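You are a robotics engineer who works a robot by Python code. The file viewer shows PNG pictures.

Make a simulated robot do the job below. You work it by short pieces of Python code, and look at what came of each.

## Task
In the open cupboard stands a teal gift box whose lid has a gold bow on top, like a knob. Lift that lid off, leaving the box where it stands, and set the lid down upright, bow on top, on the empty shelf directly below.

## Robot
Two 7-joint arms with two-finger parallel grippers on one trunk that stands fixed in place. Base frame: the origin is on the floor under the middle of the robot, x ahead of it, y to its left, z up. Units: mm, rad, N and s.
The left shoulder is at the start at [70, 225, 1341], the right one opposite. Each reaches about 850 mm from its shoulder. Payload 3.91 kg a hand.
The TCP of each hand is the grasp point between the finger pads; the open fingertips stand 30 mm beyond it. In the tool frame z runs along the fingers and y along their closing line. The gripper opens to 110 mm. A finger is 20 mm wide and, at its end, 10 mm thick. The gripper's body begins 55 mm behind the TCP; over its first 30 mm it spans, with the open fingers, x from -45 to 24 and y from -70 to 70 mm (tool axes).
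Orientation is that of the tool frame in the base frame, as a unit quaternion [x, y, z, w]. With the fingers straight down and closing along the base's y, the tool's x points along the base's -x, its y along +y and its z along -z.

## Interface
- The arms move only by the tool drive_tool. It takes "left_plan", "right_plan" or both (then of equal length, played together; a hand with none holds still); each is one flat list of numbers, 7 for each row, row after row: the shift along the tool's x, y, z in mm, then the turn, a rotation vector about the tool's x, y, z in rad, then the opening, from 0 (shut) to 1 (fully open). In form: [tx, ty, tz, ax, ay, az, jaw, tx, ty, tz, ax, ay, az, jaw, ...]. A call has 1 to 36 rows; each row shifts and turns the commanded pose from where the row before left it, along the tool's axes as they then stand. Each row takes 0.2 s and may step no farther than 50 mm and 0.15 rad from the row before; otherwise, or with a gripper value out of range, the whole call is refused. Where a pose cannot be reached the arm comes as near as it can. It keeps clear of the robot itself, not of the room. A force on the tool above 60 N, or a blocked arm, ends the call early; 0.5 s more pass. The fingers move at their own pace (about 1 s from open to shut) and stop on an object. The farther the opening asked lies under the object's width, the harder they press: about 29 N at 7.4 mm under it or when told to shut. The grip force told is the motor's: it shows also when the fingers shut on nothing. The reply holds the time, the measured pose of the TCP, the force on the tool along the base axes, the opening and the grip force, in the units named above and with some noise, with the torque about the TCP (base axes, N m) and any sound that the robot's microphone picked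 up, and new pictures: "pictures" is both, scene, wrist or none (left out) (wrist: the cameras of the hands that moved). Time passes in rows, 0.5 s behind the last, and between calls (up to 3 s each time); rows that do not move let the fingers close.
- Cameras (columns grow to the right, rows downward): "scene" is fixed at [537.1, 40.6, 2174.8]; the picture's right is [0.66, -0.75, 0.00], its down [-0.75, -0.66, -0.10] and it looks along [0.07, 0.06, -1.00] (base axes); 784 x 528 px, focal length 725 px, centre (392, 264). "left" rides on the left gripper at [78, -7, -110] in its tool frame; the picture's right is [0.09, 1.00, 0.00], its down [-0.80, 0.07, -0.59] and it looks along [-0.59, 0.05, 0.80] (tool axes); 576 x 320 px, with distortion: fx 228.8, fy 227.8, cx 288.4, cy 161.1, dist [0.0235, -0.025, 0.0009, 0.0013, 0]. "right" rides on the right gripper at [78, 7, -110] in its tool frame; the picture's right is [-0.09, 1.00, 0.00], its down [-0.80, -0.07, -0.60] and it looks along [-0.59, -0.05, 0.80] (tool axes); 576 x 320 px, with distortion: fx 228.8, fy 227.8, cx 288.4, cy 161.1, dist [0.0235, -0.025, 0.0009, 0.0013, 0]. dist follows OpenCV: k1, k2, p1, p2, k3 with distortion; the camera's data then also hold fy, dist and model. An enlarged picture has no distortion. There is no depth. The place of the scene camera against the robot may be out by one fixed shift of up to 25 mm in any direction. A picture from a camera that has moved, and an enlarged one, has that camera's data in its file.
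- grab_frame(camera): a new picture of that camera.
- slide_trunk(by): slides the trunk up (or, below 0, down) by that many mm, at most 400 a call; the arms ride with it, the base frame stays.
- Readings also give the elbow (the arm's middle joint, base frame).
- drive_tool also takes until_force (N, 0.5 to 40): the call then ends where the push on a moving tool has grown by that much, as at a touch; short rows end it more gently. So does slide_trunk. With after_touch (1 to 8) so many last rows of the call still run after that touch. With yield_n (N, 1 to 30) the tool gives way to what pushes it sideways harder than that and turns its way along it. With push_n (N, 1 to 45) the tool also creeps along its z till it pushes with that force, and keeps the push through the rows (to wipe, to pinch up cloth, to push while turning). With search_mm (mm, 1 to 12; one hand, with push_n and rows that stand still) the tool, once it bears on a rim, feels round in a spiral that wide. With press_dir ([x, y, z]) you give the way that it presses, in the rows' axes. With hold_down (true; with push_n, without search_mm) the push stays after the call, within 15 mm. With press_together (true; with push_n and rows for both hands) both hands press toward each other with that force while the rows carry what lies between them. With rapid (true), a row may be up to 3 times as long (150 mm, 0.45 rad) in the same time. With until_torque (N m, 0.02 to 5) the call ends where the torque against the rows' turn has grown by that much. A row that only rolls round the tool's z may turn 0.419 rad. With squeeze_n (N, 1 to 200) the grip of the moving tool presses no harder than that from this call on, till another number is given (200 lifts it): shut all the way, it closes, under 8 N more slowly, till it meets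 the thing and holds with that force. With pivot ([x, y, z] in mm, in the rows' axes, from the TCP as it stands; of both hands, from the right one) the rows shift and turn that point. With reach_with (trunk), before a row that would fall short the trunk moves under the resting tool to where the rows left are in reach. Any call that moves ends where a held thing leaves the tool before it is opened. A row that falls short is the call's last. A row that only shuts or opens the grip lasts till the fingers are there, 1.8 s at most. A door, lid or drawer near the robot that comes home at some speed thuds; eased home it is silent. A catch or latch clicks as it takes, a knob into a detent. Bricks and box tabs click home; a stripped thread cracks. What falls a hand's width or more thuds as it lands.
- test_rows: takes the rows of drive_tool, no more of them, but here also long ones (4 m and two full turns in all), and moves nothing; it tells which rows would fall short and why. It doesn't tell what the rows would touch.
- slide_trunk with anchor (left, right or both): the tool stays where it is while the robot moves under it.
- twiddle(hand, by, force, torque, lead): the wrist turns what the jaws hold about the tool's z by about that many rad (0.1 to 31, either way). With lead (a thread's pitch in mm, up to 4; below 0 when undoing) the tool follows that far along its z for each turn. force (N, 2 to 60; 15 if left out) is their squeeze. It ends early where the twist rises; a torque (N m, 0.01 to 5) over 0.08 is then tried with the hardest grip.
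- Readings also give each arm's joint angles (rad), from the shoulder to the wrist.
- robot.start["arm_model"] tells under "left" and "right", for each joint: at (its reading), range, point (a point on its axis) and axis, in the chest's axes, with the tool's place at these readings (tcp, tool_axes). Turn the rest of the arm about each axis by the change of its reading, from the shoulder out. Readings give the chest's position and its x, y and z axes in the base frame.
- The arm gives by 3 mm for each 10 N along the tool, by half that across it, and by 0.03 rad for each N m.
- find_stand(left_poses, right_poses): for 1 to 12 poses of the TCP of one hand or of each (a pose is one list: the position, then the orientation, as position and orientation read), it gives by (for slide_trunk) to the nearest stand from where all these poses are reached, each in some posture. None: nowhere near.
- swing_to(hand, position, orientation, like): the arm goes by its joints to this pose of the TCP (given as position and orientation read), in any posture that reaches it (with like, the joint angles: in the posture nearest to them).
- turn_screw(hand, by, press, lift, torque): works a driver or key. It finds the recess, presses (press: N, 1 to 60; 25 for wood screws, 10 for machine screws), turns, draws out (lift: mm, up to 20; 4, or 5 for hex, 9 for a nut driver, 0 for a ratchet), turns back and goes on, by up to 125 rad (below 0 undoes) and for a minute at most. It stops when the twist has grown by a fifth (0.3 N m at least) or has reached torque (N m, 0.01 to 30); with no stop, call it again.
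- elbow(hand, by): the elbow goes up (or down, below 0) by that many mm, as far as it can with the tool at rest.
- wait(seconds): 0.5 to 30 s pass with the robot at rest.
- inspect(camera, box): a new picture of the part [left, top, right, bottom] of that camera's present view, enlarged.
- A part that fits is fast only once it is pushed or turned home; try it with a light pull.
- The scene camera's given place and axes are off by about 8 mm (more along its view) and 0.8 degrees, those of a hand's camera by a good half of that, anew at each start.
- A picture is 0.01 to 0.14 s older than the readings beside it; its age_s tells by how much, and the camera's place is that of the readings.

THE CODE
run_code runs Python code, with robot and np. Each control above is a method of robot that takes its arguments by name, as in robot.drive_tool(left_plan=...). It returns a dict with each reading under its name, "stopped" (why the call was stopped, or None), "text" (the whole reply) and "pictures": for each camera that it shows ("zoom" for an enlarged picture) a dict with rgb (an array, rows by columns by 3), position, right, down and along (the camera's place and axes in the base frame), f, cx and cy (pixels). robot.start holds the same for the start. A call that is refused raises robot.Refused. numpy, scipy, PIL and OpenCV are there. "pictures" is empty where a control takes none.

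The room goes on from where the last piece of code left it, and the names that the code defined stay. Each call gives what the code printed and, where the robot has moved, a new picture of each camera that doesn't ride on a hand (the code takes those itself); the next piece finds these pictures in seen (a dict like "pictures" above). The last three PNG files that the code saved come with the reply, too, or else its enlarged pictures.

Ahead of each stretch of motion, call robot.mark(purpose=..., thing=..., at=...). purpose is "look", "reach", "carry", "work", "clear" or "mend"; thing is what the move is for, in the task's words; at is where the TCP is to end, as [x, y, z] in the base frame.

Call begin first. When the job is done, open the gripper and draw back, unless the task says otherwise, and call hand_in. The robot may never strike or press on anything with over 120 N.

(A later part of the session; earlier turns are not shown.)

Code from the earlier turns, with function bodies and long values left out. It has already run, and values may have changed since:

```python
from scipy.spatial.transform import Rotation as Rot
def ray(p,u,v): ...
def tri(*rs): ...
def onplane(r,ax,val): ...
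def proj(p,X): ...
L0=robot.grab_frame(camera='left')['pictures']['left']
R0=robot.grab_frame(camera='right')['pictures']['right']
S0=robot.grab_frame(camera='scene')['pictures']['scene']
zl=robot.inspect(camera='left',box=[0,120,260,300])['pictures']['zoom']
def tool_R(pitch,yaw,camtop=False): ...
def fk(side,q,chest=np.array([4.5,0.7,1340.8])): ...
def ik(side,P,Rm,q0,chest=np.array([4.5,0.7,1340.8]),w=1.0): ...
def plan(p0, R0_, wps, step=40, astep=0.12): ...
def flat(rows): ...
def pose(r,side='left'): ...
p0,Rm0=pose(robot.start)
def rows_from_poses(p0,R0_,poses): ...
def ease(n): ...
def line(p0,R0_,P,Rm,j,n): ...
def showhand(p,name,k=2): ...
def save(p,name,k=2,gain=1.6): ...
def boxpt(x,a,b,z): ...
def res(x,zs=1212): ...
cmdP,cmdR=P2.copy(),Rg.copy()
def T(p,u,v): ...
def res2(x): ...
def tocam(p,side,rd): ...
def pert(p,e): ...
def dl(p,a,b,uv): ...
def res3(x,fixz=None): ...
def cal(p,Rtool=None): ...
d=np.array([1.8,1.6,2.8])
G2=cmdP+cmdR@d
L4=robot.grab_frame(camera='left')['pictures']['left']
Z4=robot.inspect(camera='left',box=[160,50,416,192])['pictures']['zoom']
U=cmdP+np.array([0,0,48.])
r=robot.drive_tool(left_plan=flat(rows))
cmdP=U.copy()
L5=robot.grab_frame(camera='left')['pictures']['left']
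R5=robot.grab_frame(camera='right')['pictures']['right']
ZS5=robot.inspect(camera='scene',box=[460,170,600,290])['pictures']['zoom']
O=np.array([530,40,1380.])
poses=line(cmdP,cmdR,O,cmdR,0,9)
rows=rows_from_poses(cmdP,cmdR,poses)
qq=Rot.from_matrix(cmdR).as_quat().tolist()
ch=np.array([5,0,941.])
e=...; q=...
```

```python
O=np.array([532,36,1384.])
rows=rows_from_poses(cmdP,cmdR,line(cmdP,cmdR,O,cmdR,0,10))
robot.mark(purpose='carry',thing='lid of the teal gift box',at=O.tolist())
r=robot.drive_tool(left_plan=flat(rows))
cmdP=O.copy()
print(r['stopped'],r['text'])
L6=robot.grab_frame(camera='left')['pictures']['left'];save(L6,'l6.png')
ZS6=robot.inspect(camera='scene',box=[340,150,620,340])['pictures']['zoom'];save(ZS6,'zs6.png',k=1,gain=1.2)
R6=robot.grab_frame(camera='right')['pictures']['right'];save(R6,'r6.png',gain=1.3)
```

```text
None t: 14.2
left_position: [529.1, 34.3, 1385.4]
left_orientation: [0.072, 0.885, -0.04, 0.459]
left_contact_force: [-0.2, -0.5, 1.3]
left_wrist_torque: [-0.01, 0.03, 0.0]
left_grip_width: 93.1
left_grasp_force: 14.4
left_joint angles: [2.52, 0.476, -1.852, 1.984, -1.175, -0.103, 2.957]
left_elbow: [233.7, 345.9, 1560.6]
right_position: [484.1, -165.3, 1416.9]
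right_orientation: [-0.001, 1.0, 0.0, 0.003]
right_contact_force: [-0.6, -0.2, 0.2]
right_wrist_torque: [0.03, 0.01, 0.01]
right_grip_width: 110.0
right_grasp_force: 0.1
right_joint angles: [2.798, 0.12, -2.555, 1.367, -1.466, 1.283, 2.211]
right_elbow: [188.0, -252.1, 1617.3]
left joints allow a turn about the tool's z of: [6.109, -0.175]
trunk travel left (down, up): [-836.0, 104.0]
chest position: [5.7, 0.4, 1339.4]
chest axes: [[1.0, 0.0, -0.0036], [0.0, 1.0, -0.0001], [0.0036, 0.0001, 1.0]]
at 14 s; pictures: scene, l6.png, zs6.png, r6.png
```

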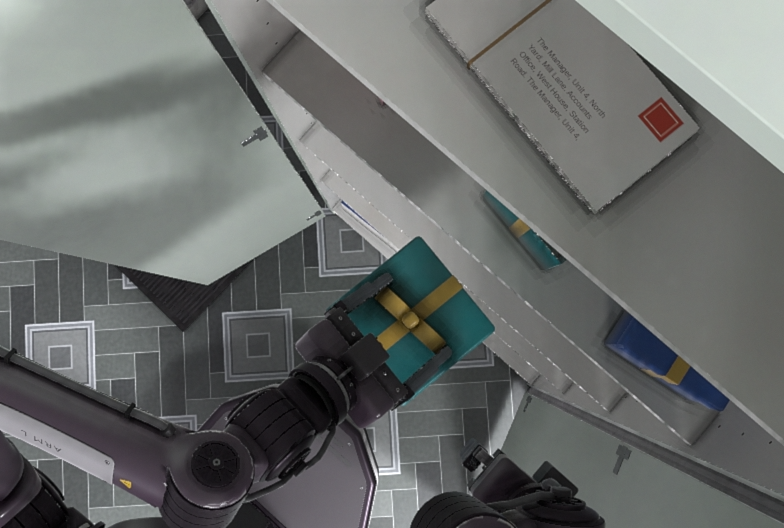

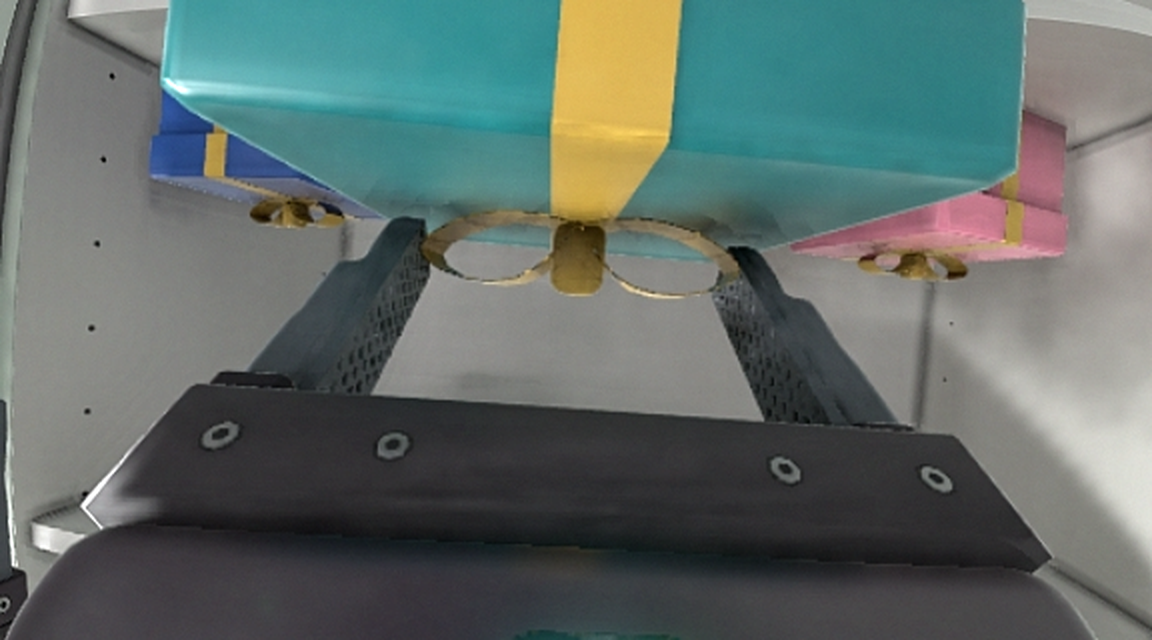

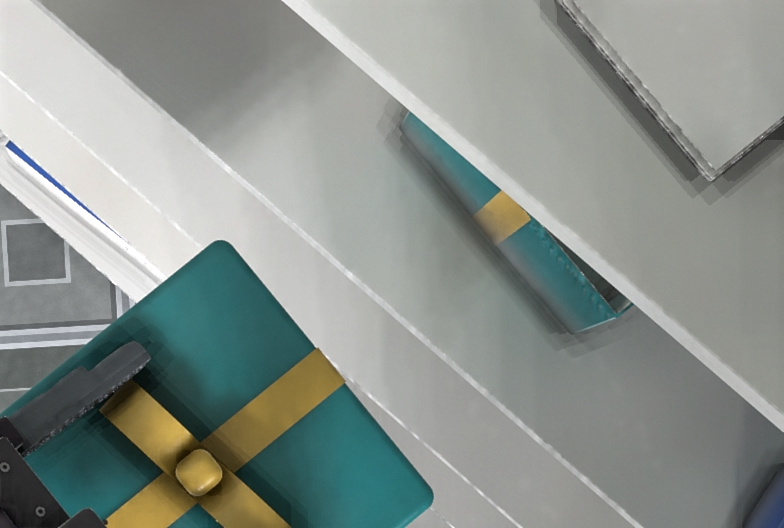

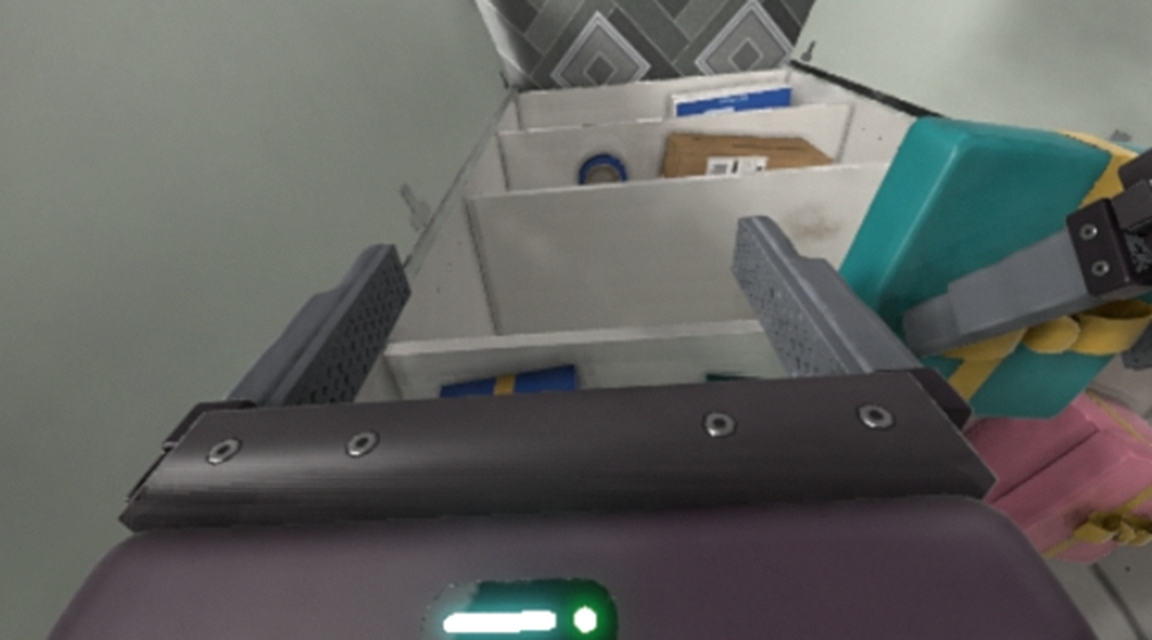

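```python
c=onplane(ray(ZS6,221,239),2,1357);e=onplane(ray(ZS6,255,188),2,1212);print(c,e,e[0]-c[0])
assert e[0]-c[0]>25
robot.mark(purpose='carry',thing='lid of the teal gift box',at=(cmdP-[0,0,400]).tolist())
r=robot.slide_trunk(by=-400)
cmdP=cmdP-[0,0,400]
print(r['stopped'],r['text'])
L7=robot.grab_frame(camera='left')['pictures']['left'];save(L7,'l7.png')
R7=robot.grab_frame(camera='right')['pictures']['right'];save(R7,'r7.png',gain=1.3)
```

```text
[ 641.8   92.4 1357. ] [ 689.9  105.6 1212. ] 48.10000000000002
None t: 19.8
left_position: [529.2, 35.0, 984.6]
left_orientation: [0.073, 0.885, -0.04, 0.458]
left_contact_force: [0.0, -0.2, -1.2]
left_wrist_torque: [-0.01, 0.02, 0.03]
left_grip_width: 93.1
left_grasp_force: 13.7
left_joint angles: [2.522, 0.473, -1.857, 1.983, -1.169, -0.105, 2.957]
left_elbow: [236.0, 340.7, 1165.6]
right_position: [483.3, -164.2, 1016.8]
right_orientation: [-0.001, 1.0, 0.0, 0.003]
right_contact_force: [0.2, 0.5, 0.3]
right_wrist_torque: [0.0, 0.02, 0.0]
right_grip_width: 110.0
right_grasp_force: 0.1
right_joint angles: [2.794, 0.124, -2.55, 1.367, -1.466, 1.276, 2.215]
right_elbow: [188.0, -249.6, 1215.9]
trunk travel left (down, up): [-436.0, 504.0]
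chest position: [2.9, -0.3, 941.0]
chest axes: [[1.0, 0.0, -0.0037], [0.0, 1.0, 0.0], [0.0037, 0.0, 1.0]]
at 20 s; pictures: scene, l7.png, r7.png
```

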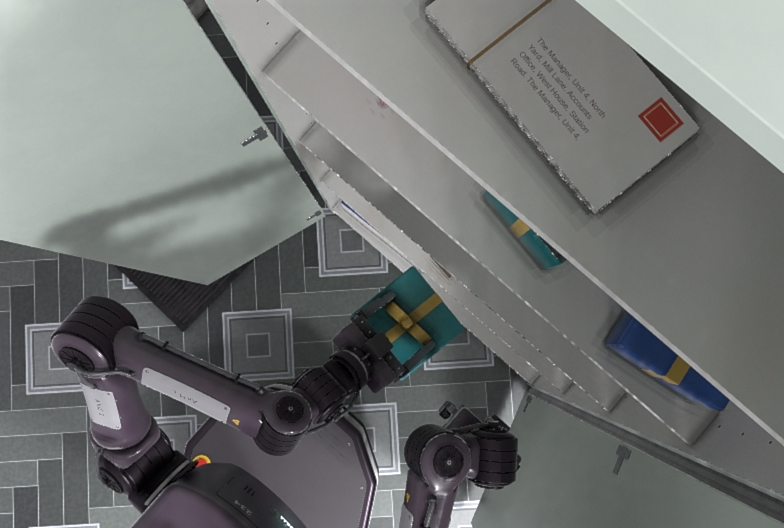

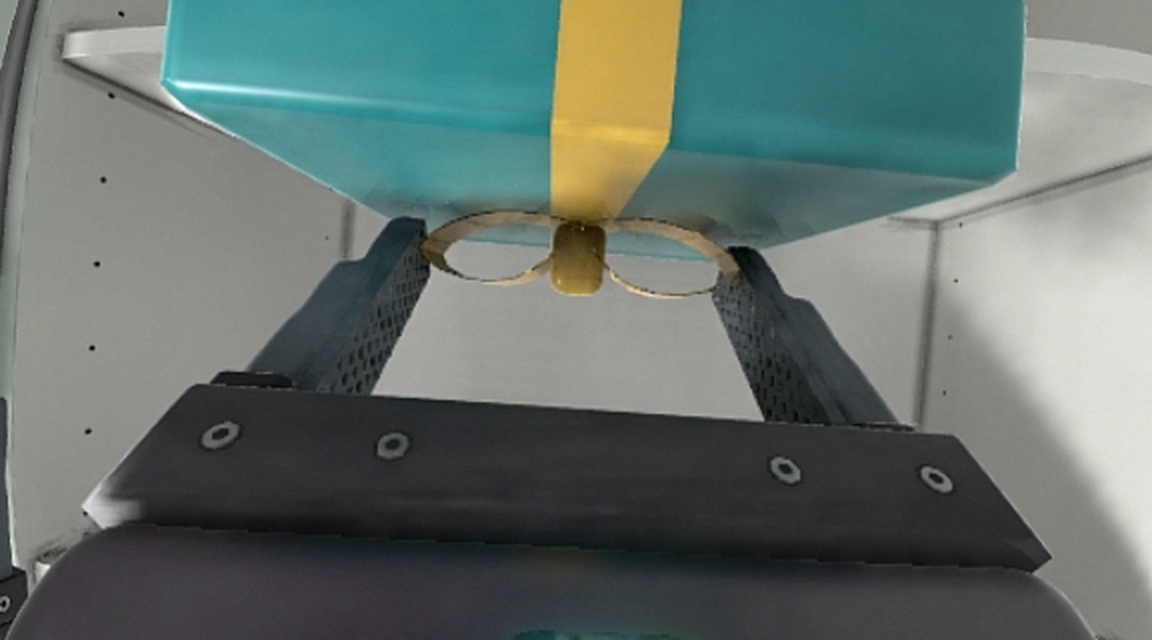

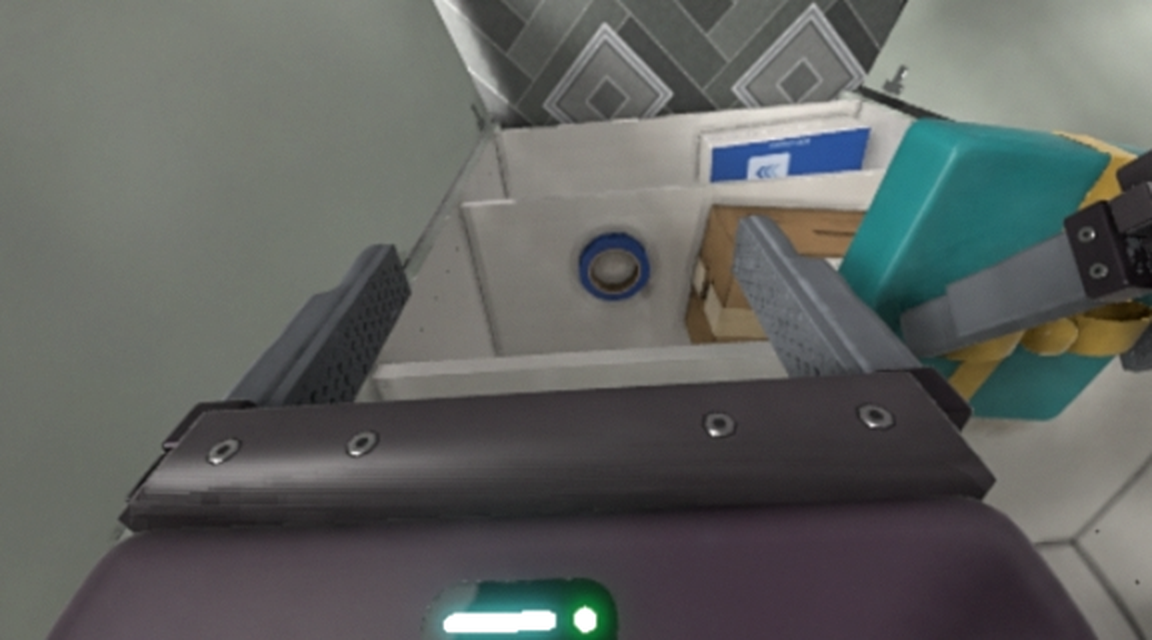

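```python
L7c=cal(L7);L6c=cal(L6);L0c=cal(L0,Rm0)
print('B right corner',tri(T(L7c,63,58),T(R7,373,379),T(R0,468,198),T(L0c,222,156)))
print('B right corner R only',tri(T(R7,373,379),T(R0,468,198)))
print('B right corner L only',tri(T(L7c,63,58),T(L0c,222,156)))
print('A right corner',tri(T(L6c,68,17),T(R0,385,355),ray(cal(zl,Rm0),46,49)))
for xx in [655,665]:
    print(xx,onplane(T(L7c,63,58),0,xx),onplane(T(L7c,1100,78),0,xx),onplane(T(L6c,68,17),0,xx),onplane(T(L6c,1100,25),0,xx), onplane(T(R7,600,365),0,xx),onplane(T(R0,600,344),0,xx))
print('back left corner',[onplane(T(L7c,937,223),2,z) for z in (830,840,850)], tri(T(L7c,937,223),T(R7,1075,541)))
```

```text
B right corner (array([ 664.4, -351.5,  838. ]), [4.0, 5.3, 3.4, 4.6])
B right corner R only (array([ 657.4, -350.8,  845. ]), [1.5, 1.5])
B right corner L only (array([ 664.6, -344.5,  841.7]), [0.5, 0.5])
A right corner (array([ 672.9, -362.2, 1201.4]), [3.0, 2.9, 1.3])
655 [ 655.  -330.9  846.8] [655.  273.1 846.9] [ 655.  -331.6 1216.9] [ 655.   277.6 1217.2] [ 655.  -160.8  848.2] [ 655.  -161.6 1224.7]
665 [ 665.  -346.   841.3] [665.  282.  841.4] [ 665.  -346.8 1210.2] [ 665.   286.6 1210.6] [ 665.  -160.9  837.1] [ 665.  -161.7 1212.6]
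back left corner [array([1063.2,  442.7,  830. ]), array([1020.7,  417.4,  840. ]), array([978.3, 392. , 850. ])] (array([1005.4,  407.6,  842.9]), [0.9, 0.9])
at 20 s; pictures: none, as the robot has not moved
```

```python
A=np.array([772,-3,910.])
rows=rows_from_poses(cmdP,cmdR,line(cmdP,cmdR,A,cmdR,0,11))
dn=list(cmdR.T@np.array([0,0,-1.5]))+[0,0,0,0]
t=robot.test_rows(left_plan=flat(rows+[dn]*16))['text'];print(t)
assert 'every row' in t
robot.mark(purpose='carry',thing='lid of the teal gift box',at=[772,-3,898])
r=robot.drive_tool(left_plan=flat(rows))
cmdP=A.copy()
print(r['stopped'],r['left_position'],r['left_contact_force'],r['left_grip_width'])
if r['stopped'] is None:
    r=robot.drive_tool(left_plan=flat([dn]*16),until_force=2.5)
    print(r['stopped'],r['text'])
L8=robot.grab_frame(camera='left')['pictures']['left'];save(L8,'l8.png')
R8=robot.grab_frame(camera='right')['pictures']['right'];save(R8,'r8.png',gain=1.3)
```

```text
every row is in reach
None [768.2, -3.9, 910.3] [0.7, 0.6, -0.9] 93.1
stopped in row 13 (left hand): the force on the tool changed by as much as was asked; the commanded pose now lies on the row's line, as far along as the tool got t: 26.1
left_position: [769.5, -4.6, 897.7]
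left_orientation: [0.072, 0.884, -0.039, 0.461]
left_contact_force: [0.4, 0.2, 1.2]
left_wrist_torque: [-0.03, -0.03, 0.04]
left_grip_width: 93.1
left_grasp_force: 14.1
left_joint angles: [2.028, 0.07, -2.035, 0.997, -0.78, -0.098, 2.449]
left_elbow: [345.0, 231.1, 1065.3]
right_position: [483.6, -164.6, 1016.3]
right_orientation: [0.0, 1.0, 0.0, 0.003]
right_contact_force: [-1.5, 0.0, -0.6]
right_wrist_torque: [-0.02, 0.02, 0.03]
right_grip_width: 110.0
right_grasp_force: 0.1
right_joint angles: [2.798, 0.117, -2.557, 1.361, -1.47, 1.286, 2.204]
right_elbow: [186.0, -249.2, 1217.2]
left joints allow a turn about the tool's z of: [5.76, -3.142]
trunk travel left (down, up): [-435.0, 505.0]
chest position: [4.0, 0.0, 939.1]
chest axes: [[1.0, 0.0, -0.0046], [0.0, 1.0, 0.0004], [0.0046, -0.0004, 1.0]]
stopped in row 13 (left hand): the force on the tool changed by as much as was asked; the commanded pose now lies on the row's line, as far along as the tool got
at 26 s; pictures: scene, l8.png, r8.png
```

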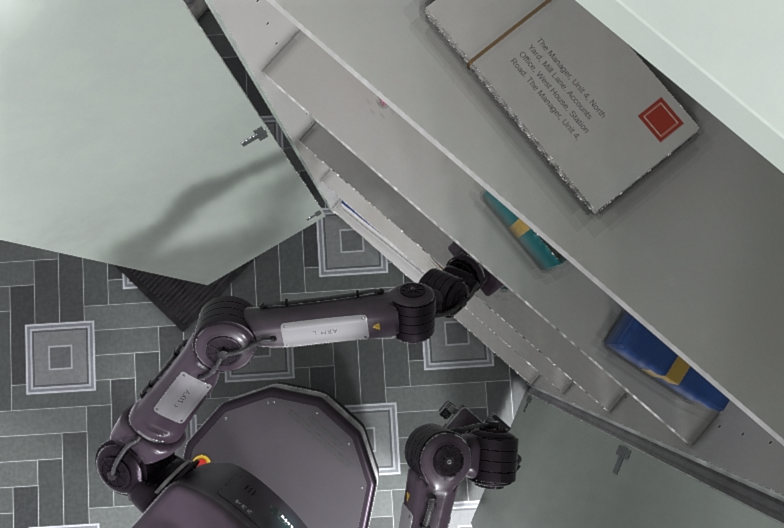

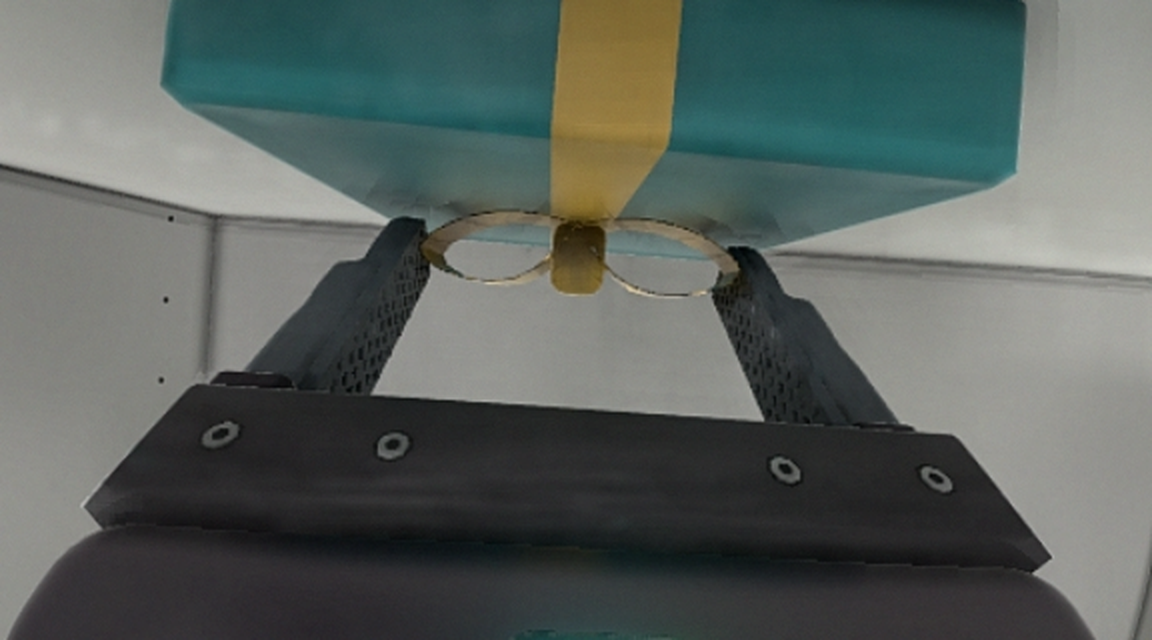

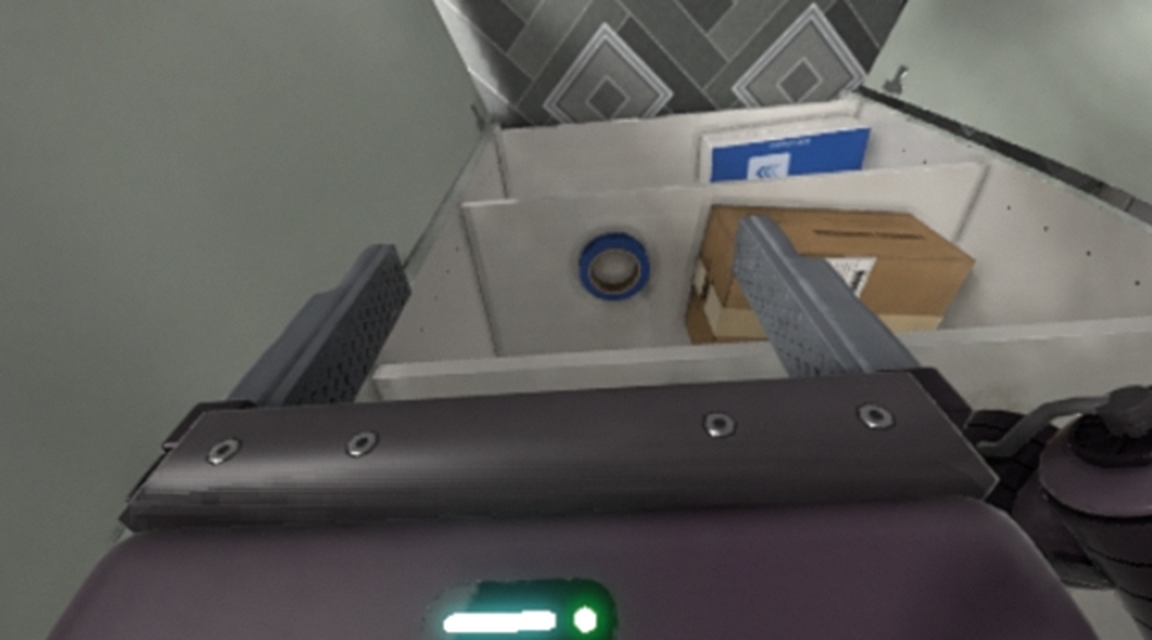

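```python
pm,Rmm=pose(r)
cmdP=pm.copy()
h=np.array([np.cos(-0.17),np.sin(-0.17),0]);up=np.array([0,0,1.])
way=[(8,6),(24,17),(50,30),(82,40),(116,46),(148,49),(172,50),(185,50)]
poses=[(cmdP-h*a+up*b,cmdR,1) for a,b in way]
rows=[[0,0,0,0,0,0,1]]+rows_from_poses(cmdP,cmdR,poses)
t=robot.test_rows(left_plan=flat(rows))['text'];print(t)
robot.mark(purpose='clear',thing='lid of the teal gift box',at=poses[-1][0].round().tolist())
r=robot.drive_tool(left_plan=flat(rows))
print(r['stopped'],r['text'])
L9=robot.grab_frame(camera='left')['pictures']['left'];save(L9,'l9.png',gain=1.4)
ZS9=robot.inspect(camera='scene',box=[460,170,600,290])['pictures']['zoom'];save(ZS9,'zs9.png',k=1,gain=1.0)
Z9=robot.inspect(camera='left',box=[170,0,410,133])['pictures']['zoom'];save(Z9,'z9.png',gain=1.5)
```

```text
every row is in reach
None t: 28.9
left_position: [587.8, 27.4, 946.1]
left_orientation: [0.073, 0.884, -0.04, 0.461]
left_contact_force: [0.4, -0.5, -0.5]
left_wrist_torque: [0.0, 0.01, 0.02]
left_grip_width: 109.9
left_grasp_force: 0.0
left_joint angles: [2.327, 0.433, -1.868, 1.827, -1.105, -0.246, 2.819]
left_elbow: [277.4, 330.0, 1129.4]
right_position: [483.6, -164.3, 1016.3]
right_orientation: [0.0, 1.0, 0.0, 0.003]
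right_contact_force: [-0.3, -0.4, -0.7]
right_wrist_torque: [0.03, -0.02, 0.02]
right_grip_width: 110.0
right_grasp_force: 0.0
right_joint angles: [2.796, 0.117, -2.557, 1.36, -1.468, 1.286, 2.206]
right_elbow: [187.2, -245.5, 1216.4]
left joints allow a turn about the tool's z of: [6.109, -0.175]
trunk travel left (down, up): [-435.0, 505.0]
chest position: [3.5, 0.3, 939.4]
chest axes: [[1.0, 0.0, -0.004], [0.0, 1.0, 0.0], [0.004, 0.0, 1.0]]
at 29 s; pictures: scene, l9.png, zs9.png, z9.png
```

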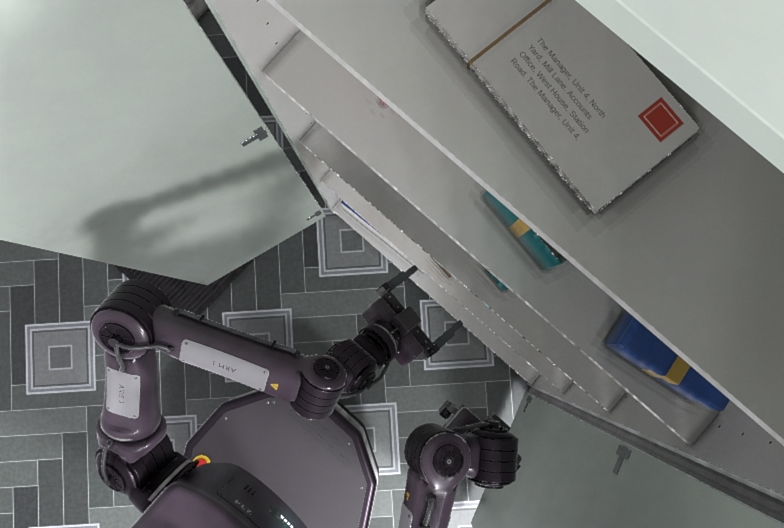

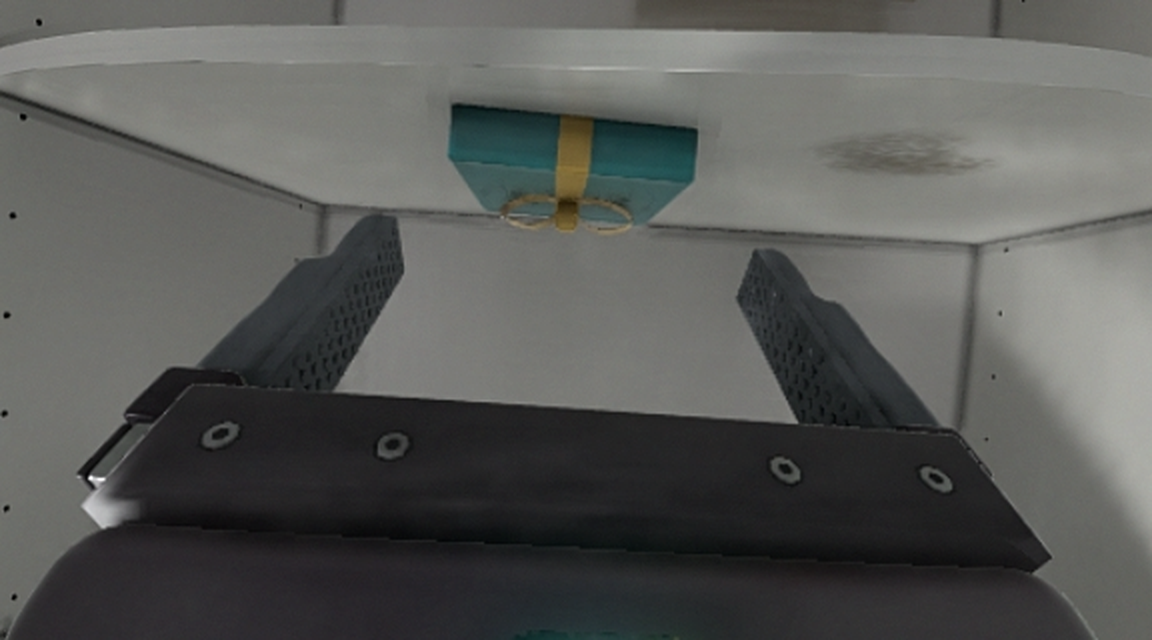

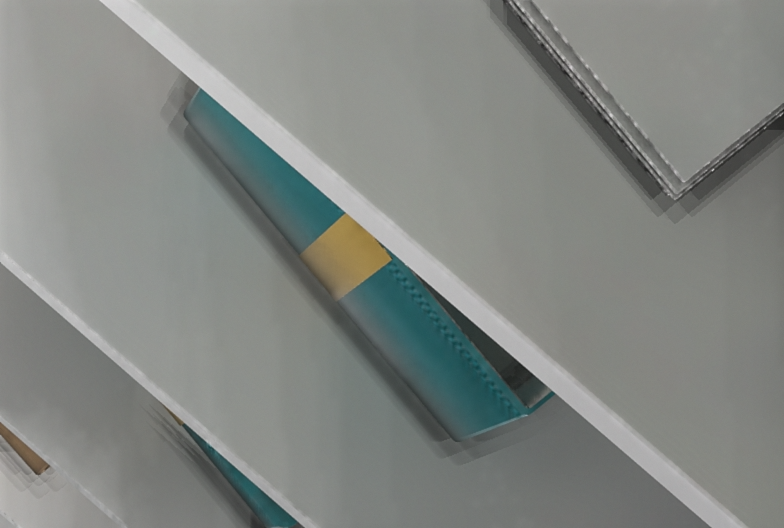

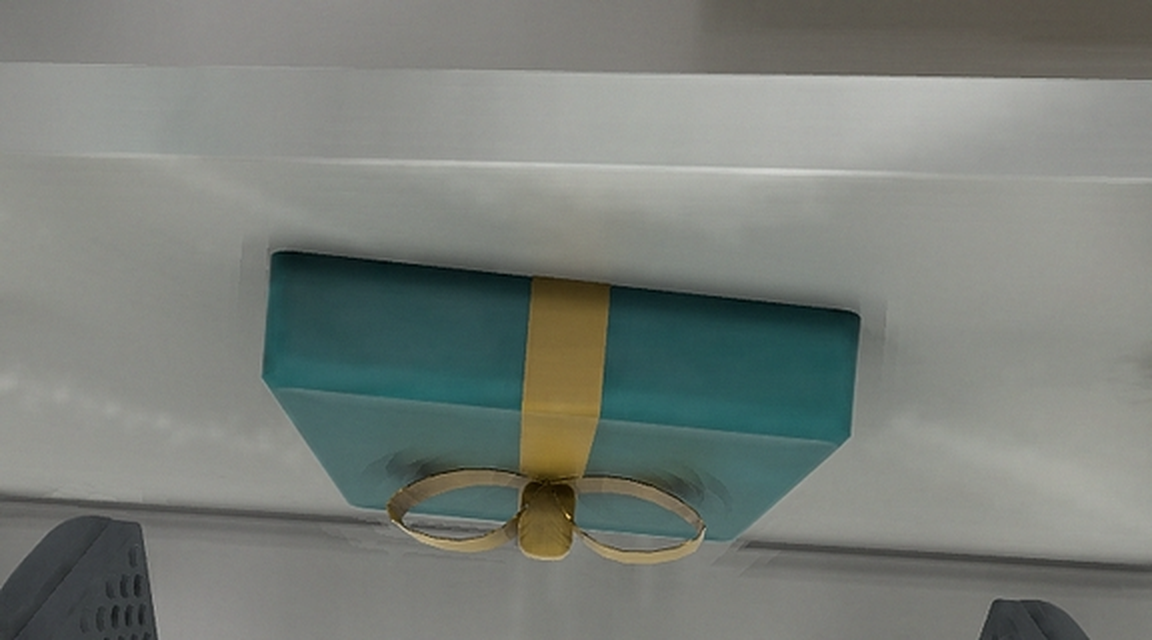

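Request:
hand_in()

```text
Handed in.
```

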